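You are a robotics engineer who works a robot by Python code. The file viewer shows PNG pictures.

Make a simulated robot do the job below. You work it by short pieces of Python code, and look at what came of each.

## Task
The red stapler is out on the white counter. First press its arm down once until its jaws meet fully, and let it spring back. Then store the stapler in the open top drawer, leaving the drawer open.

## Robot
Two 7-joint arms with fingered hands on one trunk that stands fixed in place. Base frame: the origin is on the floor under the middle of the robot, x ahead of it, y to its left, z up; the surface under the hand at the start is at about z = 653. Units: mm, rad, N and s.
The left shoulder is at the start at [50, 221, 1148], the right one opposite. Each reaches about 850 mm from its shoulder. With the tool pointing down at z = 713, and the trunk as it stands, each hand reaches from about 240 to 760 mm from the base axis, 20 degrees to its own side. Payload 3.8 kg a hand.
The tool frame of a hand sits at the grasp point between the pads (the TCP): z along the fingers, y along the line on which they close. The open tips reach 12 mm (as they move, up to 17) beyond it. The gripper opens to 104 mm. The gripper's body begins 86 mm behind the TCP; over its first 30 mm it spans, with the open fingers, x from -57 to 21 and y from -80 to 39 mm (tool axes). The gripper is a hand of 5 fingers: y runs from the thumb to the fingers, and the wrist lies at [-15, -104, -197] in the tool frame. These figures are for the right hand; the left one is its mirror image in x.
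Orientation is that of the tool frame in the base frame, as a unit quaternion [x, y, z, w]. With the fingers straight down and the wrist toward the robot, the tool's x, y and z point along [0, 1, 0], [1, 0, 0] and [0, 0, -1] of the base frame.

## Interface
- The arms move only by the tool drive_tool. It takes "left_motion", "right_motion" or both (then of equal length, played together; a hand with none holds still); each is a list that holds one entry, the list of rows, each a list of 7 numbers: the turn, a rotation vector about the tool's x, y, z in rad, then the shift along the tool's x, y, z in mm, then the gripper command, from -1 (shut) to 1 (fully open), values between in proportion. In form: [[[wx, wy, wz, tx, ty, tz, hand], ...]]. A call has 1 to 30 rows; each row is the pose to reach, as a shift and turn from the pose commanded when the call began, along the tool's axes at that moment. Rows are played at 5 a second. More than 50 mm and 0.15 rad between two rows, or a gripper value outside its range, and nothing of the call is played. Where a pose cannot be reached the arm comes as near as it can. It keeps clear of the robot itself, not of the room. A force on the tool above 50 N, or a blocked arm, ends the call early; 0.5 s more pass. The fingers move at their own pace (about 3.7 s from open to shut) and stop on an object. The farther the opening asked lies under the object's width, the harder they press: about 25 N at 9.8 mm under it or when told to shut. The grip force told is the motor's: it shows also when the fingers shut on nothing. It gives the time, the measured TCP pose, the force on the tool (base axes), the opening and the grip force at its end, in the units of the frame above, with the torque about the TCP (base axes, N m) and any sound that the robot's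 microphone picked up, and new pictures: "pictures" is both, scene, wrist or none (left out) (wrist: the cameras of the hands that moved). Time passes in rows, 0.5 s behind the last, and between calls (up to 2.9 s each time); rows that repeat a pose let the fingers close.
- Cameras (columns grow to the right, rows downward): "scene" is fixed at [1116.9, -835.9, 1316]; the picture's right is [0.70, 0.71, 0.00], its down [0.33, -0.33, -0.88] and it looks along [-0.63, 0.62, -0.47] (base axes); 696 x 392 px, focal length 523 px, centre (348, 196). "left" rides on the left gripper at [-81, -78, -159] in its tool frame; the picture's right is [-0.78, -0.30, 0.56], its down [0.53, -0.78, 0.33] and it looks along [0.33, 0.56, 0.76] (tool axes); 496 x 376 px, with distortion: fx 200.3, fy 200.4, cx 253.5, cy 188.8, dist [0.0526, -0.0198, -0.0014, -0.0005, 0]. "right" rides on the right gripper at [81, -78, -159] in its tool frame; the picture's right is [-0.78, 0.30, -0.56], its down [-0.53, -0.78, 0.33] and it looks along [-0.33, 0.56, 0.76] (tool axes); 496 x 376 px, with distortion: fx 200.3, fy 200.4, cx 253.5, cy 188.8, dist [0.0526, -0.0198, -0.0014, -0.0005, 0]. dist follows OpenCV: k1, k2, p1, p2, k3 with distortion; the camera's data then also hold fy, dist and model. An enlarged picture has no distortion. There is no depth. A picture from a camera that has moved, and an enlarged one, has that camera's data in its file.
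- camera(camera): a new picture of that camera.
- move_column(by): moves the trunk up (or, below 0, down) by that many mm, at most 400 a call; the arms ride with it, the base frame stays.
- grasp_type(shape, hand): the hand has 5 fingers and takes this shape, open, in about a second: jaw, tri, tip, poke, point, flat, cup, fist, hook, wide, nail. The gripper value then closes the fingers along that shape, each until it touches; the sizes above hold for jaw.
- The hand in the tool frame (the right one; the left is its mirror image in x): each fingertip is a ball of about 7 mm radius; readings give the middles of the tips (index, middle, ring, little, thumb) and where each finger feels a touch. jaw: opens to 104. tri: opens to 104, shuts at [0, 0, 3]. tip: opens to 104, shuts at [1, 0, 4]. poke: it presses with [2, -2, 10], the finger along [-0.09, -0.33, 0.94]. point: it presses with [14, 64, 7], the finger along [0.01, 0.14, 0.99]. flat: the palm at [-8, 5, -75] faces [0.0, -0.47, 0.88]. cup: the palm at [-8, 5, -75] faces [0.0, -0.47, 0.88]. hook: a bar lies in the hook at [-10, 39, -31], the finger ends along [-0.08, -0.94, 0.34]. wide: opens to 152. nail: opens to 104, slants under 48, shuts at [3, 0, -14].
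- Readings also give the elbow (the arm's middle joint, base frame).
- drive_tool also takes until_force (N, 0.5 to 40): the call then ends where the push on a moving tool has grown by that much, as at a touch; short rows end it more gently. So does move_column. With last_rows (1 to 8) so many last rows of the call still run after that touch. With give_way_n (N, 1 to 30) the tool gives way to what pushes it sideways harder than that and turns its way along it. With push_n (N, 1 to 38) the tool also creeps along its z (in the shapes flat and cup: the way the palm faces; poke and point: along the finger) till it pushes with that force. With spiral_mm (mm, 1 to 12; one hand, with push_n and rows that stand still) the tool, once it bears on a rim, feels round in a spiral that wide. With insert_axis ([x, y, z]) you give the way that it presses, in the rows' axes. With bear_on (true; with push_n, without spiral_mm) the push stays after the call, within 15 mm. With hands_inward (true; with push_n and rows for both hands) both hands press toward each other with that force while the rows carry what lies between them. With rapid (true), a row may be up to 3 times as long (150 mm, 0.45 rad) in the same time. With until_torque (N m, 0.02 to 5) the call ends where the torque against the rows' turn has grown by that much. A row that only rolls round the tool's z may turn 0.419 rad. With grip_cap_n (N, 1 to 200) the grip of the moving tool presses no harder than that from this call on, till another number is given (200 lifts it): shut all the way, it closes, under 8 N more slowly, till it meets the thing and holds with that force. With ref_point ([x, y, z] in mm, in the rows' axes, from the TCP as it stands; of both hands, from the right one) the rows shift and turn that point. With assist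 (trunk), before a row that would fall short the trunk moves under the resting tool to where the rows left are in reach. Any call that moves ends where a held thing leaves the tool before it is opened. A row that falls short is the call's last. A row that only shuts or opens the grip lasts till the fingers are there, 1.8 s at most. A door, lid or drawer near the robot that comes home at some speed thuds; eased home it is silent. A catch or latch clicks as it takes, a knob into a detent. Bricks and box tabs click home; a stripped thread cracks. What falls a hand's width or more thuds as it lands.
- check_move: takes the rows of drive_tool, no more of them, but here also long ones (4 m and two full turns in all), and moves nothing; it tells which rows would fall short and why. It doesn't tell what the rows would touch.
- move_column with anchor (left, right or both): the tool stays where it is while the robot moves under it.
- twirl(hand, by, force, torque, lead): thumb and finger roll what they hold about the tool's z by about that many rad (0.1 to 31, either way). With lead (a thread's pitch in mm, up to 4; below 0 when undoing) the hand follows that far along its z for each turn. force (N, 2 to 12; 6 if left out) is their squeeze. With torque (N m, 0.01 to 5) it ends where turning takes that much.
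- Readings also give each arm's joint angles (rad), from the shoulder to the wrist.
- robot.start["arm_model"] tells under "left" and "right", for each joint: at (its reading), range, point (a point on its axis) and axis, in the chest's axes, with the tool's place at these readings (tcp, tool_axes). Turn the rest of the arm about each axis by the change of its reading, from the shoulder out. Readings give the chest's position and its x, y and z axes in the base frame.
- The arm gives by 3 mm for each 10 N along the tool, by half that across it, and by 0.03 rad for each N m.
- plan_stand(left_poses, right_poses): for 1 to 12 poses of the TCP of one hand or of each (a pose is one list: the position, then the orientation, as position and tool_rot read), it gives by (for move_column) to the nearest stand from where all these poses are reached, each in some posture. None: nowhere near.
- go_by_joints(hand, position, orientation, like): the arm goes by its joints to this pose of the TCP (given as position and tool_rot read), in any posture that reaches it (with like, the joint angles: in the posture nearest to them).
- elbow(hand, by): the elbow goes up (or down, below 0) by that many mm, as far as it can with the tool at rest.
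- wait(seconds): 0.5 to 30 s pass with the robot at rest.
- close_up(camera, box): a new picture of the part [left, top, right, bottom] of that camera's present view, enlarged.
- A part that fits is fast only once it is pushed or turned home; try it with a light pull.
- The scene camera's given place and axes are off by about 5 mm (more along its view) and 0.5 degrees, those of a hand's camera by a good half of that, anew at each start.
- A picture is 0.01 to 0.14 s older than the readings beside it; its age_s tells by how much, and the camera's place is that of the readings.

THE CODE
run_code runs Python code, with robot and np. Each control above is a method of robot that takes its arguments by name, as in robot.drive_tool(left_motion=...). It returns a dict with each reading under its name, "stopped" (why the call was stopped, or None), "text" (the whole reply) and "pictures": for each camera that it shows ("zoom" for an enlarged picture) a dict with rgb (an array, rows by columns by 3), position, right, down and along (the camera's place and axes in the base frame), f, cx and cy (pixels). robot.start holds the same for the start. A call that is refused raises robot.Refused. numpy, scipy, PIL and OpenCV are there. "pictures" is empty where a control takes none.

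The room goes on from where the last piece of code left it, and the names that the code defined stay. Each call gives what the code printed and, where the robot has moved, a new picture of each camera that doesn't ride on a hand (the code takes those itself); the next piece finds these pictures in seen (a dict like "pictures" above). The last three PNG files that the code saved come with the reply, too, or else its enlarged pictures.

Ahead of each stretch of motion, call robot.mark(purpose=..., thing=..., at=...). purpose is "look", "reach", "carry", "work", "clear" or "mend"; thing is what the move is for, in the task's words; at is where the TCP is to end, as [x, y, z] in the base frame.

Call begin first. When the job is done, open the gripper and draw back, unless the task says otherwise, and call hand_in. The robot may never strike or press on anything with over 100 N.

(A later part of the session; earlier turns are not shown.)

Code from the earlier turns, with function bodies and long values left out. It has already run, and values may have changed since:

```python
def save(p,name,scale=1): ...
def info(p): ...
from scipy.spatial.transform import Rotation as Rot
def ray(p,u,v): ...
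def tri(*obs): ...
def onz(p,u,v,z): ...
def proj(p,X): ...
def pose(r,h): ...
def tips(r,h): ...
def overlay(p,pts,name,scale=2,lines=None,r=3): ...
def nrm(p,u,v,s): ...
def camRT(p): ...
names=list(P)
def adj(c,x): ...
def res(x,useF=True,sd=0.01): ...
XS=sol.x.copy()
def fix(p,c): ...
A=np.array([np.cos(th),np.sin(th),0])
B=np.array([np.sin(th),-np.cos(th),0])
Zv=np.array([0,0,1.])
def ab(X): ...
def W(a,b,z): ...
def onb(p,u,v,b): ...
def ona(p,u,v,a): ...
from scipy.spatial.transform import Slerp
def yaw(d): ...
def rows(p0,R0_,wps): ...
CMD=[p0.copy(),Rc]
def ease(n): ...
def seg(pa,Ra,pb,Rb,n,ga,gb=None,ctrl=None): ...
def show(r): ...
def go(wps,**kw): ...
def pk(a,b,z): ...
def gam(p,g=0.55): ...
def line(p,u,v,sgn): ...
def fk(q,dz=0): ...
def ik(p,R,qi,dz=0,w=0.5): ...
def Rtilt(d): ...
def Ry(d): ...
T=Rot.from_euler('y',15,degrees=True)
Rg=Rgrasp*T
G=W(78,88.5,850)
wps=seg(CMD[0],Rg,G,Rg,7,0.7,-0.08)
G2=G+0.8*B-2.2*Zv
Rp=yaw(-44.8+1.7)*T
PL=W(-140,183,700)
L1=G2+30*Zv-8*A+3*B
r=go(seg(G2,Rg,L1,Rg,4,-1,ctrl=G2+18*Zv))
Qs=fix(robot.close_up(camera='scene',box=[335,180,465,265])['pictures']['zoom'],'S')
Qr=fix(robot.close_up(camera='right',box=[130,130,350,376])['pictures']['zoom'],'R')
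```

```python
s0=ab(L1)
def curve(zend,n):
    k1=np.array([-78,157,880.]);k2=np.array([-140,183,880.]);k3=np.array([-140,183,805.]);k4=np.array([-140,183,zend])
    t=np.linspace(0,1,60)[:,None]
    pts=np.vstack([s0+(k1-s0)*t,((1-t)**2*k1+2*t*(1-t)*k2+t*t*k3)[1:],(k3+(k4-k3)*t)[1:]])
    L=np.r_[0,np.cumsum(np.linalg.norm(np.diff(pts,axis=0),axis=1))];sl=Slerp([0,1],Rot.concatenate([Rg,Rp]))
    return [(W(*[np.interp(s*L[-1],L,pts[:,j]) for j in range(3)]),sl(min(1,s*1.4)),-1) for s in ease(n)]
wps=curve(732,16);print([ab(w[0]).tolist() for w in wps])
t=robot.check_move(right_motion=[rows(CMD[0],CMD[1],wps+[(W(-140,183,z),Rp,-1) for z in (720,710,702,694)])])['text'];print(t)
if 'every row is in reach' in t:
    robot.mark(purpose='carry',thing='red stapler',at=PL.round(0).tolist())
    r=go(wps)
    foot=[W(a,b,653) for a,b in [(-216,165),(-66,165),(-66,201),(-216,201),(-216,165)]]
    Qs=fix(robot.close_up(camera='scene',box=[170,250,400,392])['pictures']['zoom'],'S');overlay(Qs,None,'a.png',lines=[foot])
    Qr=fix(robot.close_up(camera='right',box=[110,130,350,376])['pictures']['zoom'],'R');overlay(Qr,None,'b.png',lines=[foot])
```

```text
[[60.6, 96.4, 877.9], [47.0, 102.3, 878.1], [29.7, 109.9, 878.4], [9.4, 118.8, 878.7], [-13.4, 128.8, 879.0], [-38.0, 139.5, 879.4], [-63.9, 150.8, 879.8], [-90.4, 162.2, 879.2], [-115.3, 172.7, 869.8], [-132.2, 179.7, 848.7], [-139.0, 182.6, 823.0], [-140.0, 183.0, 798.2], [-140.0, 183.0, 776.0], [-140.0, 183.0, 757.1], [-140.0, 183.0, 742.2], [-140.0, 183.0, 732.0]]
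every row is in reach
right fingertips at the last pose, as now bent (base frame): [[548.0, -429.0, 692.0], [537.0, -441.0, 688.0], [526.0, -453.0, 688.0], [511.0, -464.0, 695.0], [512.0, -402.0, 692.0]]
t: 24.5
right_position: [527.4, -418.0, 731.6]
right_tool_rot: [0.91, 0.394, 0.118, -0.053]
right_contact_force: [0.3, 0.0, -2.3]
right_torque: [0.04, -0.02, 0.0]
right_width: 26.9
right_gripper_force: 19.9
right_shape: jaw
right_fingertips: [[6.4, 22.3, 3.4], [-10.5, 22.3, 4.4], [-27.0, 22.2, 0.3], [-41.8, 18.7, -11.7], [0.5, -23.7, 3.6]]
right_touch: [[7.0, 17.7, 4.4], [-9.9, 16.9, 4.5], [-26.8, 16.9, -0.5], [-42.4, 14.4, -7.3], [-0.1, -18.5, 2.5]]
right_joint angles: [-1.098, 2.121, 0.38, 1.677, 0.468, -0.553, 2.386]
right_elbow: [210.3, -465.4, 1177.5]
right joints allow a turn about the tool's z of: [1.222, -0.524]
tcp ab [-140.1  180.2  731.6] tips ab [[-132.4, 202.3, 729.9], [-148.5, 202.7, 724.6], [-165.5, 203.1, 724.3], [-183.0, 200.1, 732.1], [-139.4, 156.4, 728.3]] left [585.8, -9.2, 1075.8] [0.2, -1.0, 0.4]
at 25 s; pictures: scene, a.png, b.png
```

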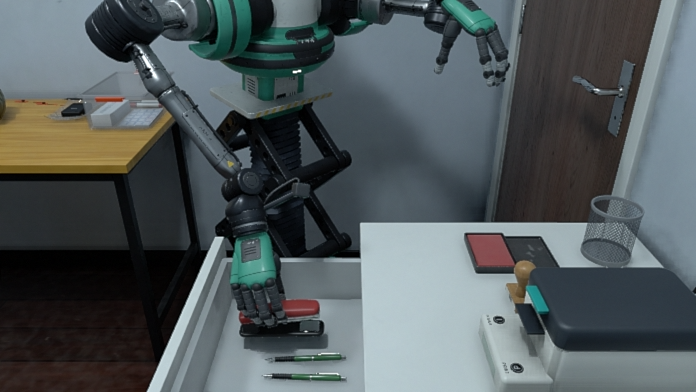

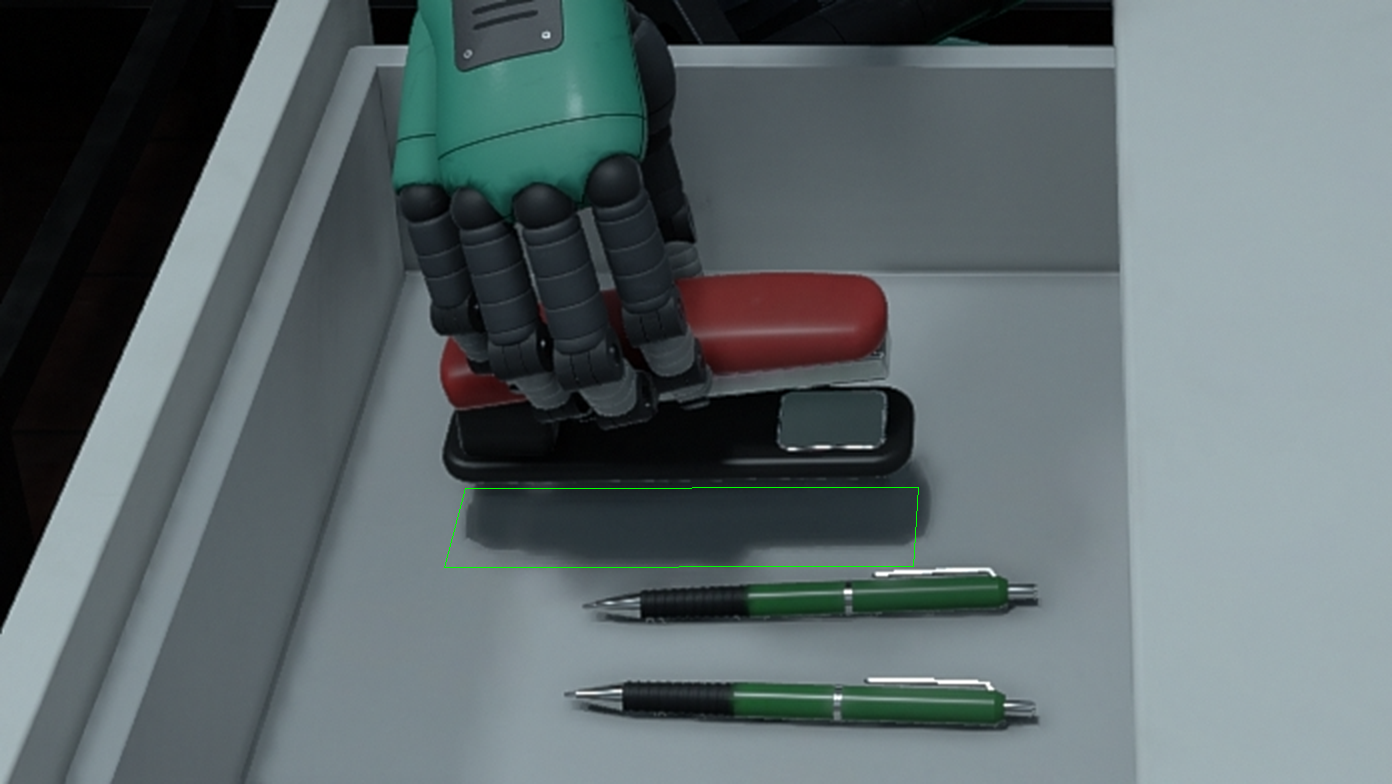

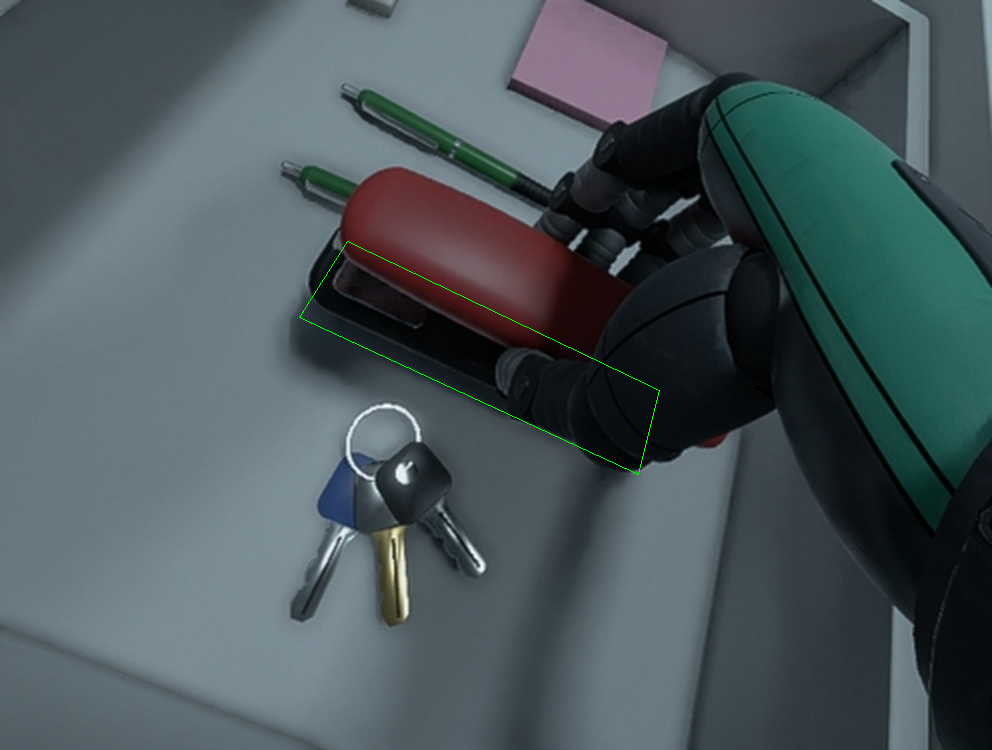

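```python
zs=[727,722,717,712,708,705,703,701.5,700,698.5,697]
wps=[(W(-140-min(1,(i+1)/4)*2,183+min(1,(i+1)/4),z),Rp,-1) for i,z in enumerate(zs)]
robot.mark(purpose='carry',thing='red stapler',at=W(-142,181,700).round(0).tolist())
r=go(wps,until_force=3.5)
Qs=fix(robot.close_up(camera='scene',box=[215,295,365,385])['pictures']['zoom'],'S');overlay(Qs,None,'a.png')
Qr=fix(robot.close_up(camera='right',box=[110,130,350,376])['pictures']['zoom'],'R');overlay(Qr,None,'b.png')
```

```text
t: 27.4
right_position: [526.8, -419.7, 699.6]
right_tool_rot: [0.91, 0.394, 0.117, -0.053]
right_contact_force: [0.8, -0.8, -1.6]
right_torque: [-0.01, 0.0, 0.08]
right_width: 26.9
right_gripper_force: 19.9
right_shape: jaw
right_fingertips: [[7.1, 22.2, 4.0], [-10.5, 22.3, 4.4], [-27.0, 22.2, 0.3], [-43.1, 18.6, -11.6], [0.5, -23.7, 3.6]]
right_touch: [[6.1, 18.5, 4.4], [-10.1, 17.1, 4.2], [-26.9, 17.3, 0.9], [-43.0, 14.8, -8.1], [0.1, -18.0, 3.3]]
right_joint angles: [-1.162, 2.297, 0.251, 1.595, 0.3, -0.49, 2.744]
right_elbow: [251.3, -434.7, 1175.5]
right joints allow a turn about the tool's z of: [0.698, -0.175]
stopped in row 11 (right hand): the force on the tool changed by as much as was asked; the commanded pose now lies on the row's line, as far along as the tool got
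tcp ab [-141.8  180.9  699.6] tips ab [[-133.2, 202.9, 697.4], [-150.2, 203.5, 692.6], [-167.2, 203.9, 692.3], [-185.8, 200.8, 699.8], [-141.1, 157.2, 696.3]] left [585.7, -8.9, 1075.6] [0.1, -0.1, 0.2]
at 27 s; pictures: scene, a.png, b.png
```

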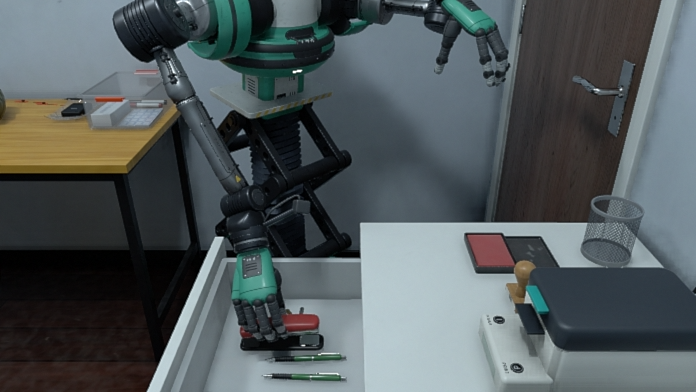

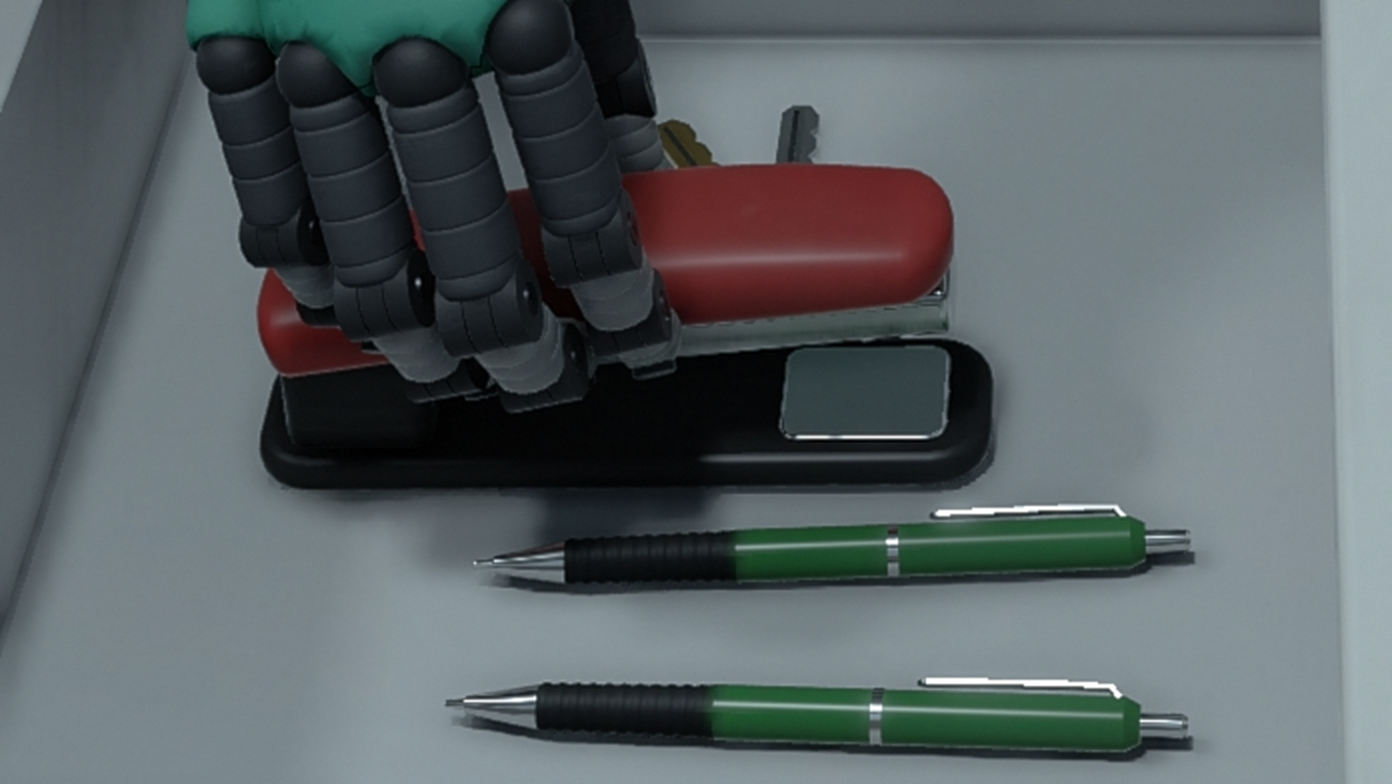

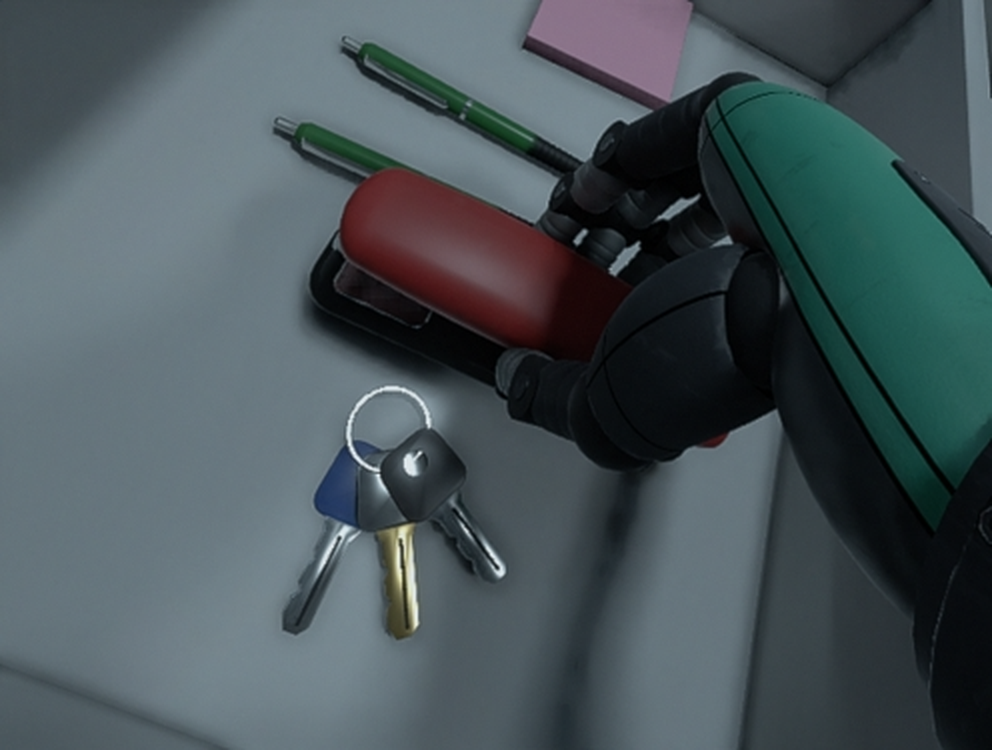

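```python
pc,Rc2=CMD[0].copy(),CMD[1]
END=pc+210*Zv
upw=seg(pc,Rc2,END,Rc2,10,0.15,1.0)
t=robot.check_move(right_motion=[rows(pc,Rc2,upw)])['text'];print(t)
if 'every row is in reach' in t:
    robot.mark(purpose='clear',thing='red stapler',at=END.round(0).tolist())
    r=go([(pc,Rc2,0.15)])
    if r['right_width']>48: r=go(upw)
    Qs=fix(robot.close_up(camera='scene',box=[130,220,400,392])['pictures']['zoom'],'S');overlay(Qs,None,'a.png')
    Qr=fix(robot.camera(camera='right')['pictures']['right'],'R');overlay(Qr,[x for n,x in zip(names,XS[19:].reshape(-1,3)) if n[:3] in('pen','key')],'b.png')
```

```text
every row is in reach
right fingertips at the last pose, as now bent (base frame): [[548.0, -430.0, 908.0], [536.0, -442.0, 903.0], [524.0, -454.0, 903.0], [509.0, -465.0, 911.0], [510.0, -404.0, 907.0]]
t: 28.8
right_position: [526.9, -419.8, 699.1]
right_tool_rot: [0.91, 0.394, 0.117, -0.053]
right_contact_force: [0.3, 0.2, 0.5]
right_mean force: [0.1, -0.03, -0.04]
right_torque: [-0.02, -0.01, -0.02]
right_width: 60.7
right_gripper_force: 0.0
right_shape: jaw
right_fingertips: [[6.0, 36.8, 4.3], [-11.6, 36.6, 4.1], [-28.4, 36.8, -0.1], [-42.9, 39.2, -12.7], [0.2, -37.6, 3.3]]
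right_joint angles: [-1.164, 2.297, 0.253, 1.593, 0.298, -0.49, 2.744]
right_elbow: [252.5, -437.9, 1174.7]
right joints allow a turn about the tool's z of: [0.698, -0.175]
tcp ab [-141.8  181.1  699.1] tips ab [[-133.8, 217.7, 696.3], [-150.9, 217.9, 692.0], [-168.2, 218.6, 691.8], [-185.3, 221.6, 700.3], [-141.8, 143.5, 696.1]] left [585.7, -8.9, 1075.8] [-0.2, 0.3, -0.4]
t: 31.2
right_position: [525.8, -420.4, 908.1]
right_tool_rot: [0.91, 0.394, 0.117, -0.053]
right_contact_force: [0.3, -0.4, -0.6]
right_torque: [-0.02, 0.01, 0.01]
right_width: 97.9
right_gripper_force: 0.1
right_shape: jaw
right_fingertips: [[5.8, 58.5, 3.2], [-10.9, 59.6, 4.1], [-28.7, 59.6, 1.6], [-43.0, 56.4, -18.7], [-0.3, -58.9, 0.7]]
right_joint angles: [-0.307, 2.309, -0.113, 1.937, 1.072, -0.483, 1.997]
right_elbow: [159.2, -439.4, 1309.3]
right joints allow a turn about the tool's z of: [2.443, -6.283]
tcp ab [-143.   180.7  908.1] tips ab [[-134.9, 239.0, 906.2], [-150.7, 240.6, 901.1], [-168.6, 241.1, 899.0], [-187.7, 238.5, 915.0], [-144.8, 121.9, 907.6]] left [585.7, -8.8, 1075.5] [-0.1, 0.1, 0.8]
at 33 s; pictures: scene, a.png, b.png
```

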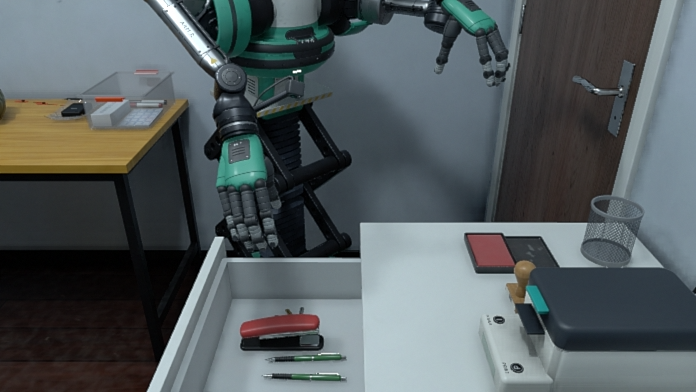

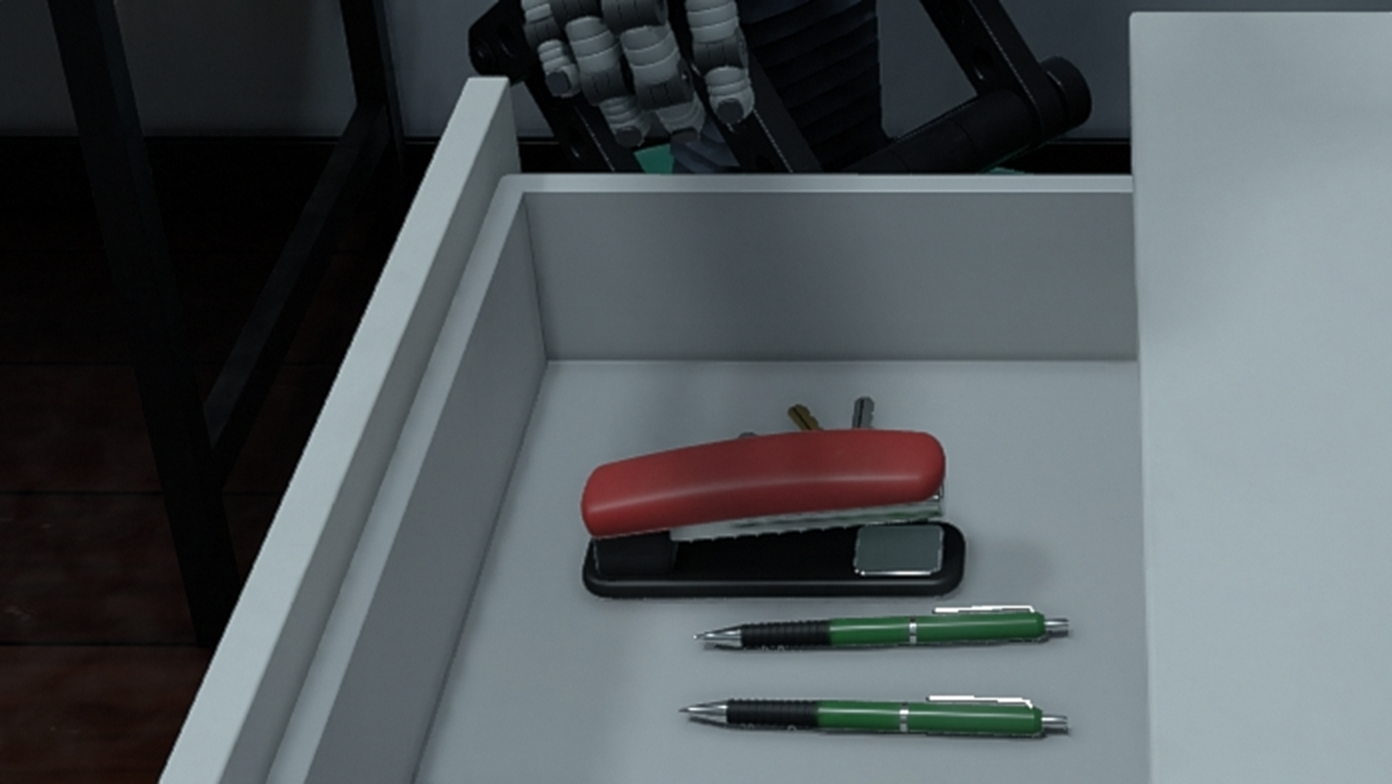

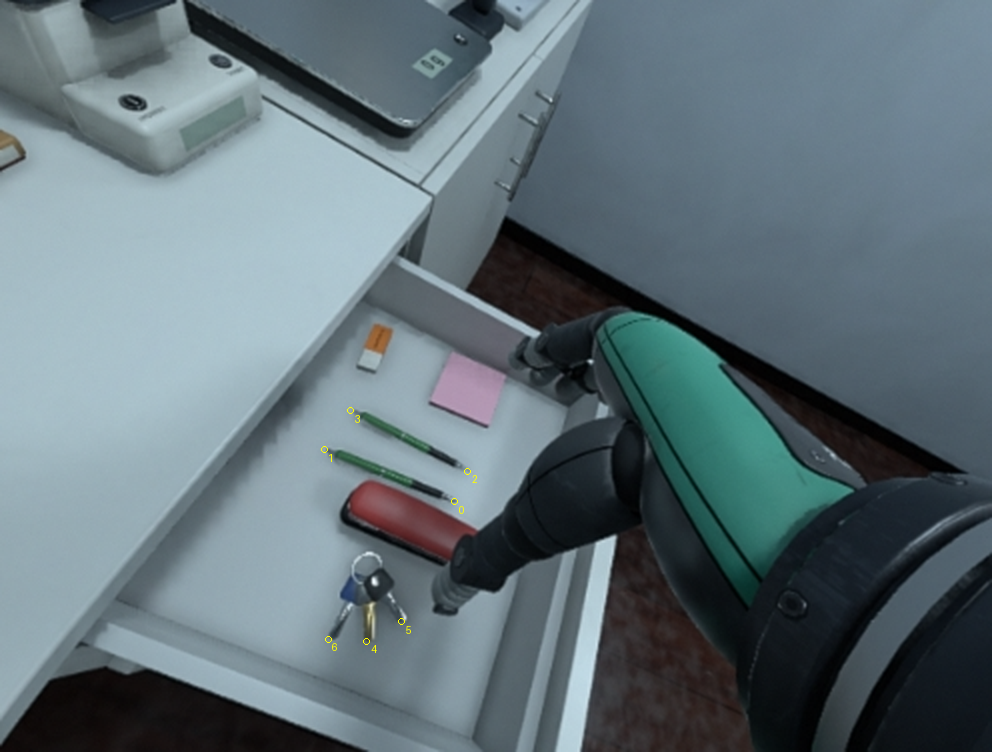

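Request:
hand_in()

```text
Handed in.
```

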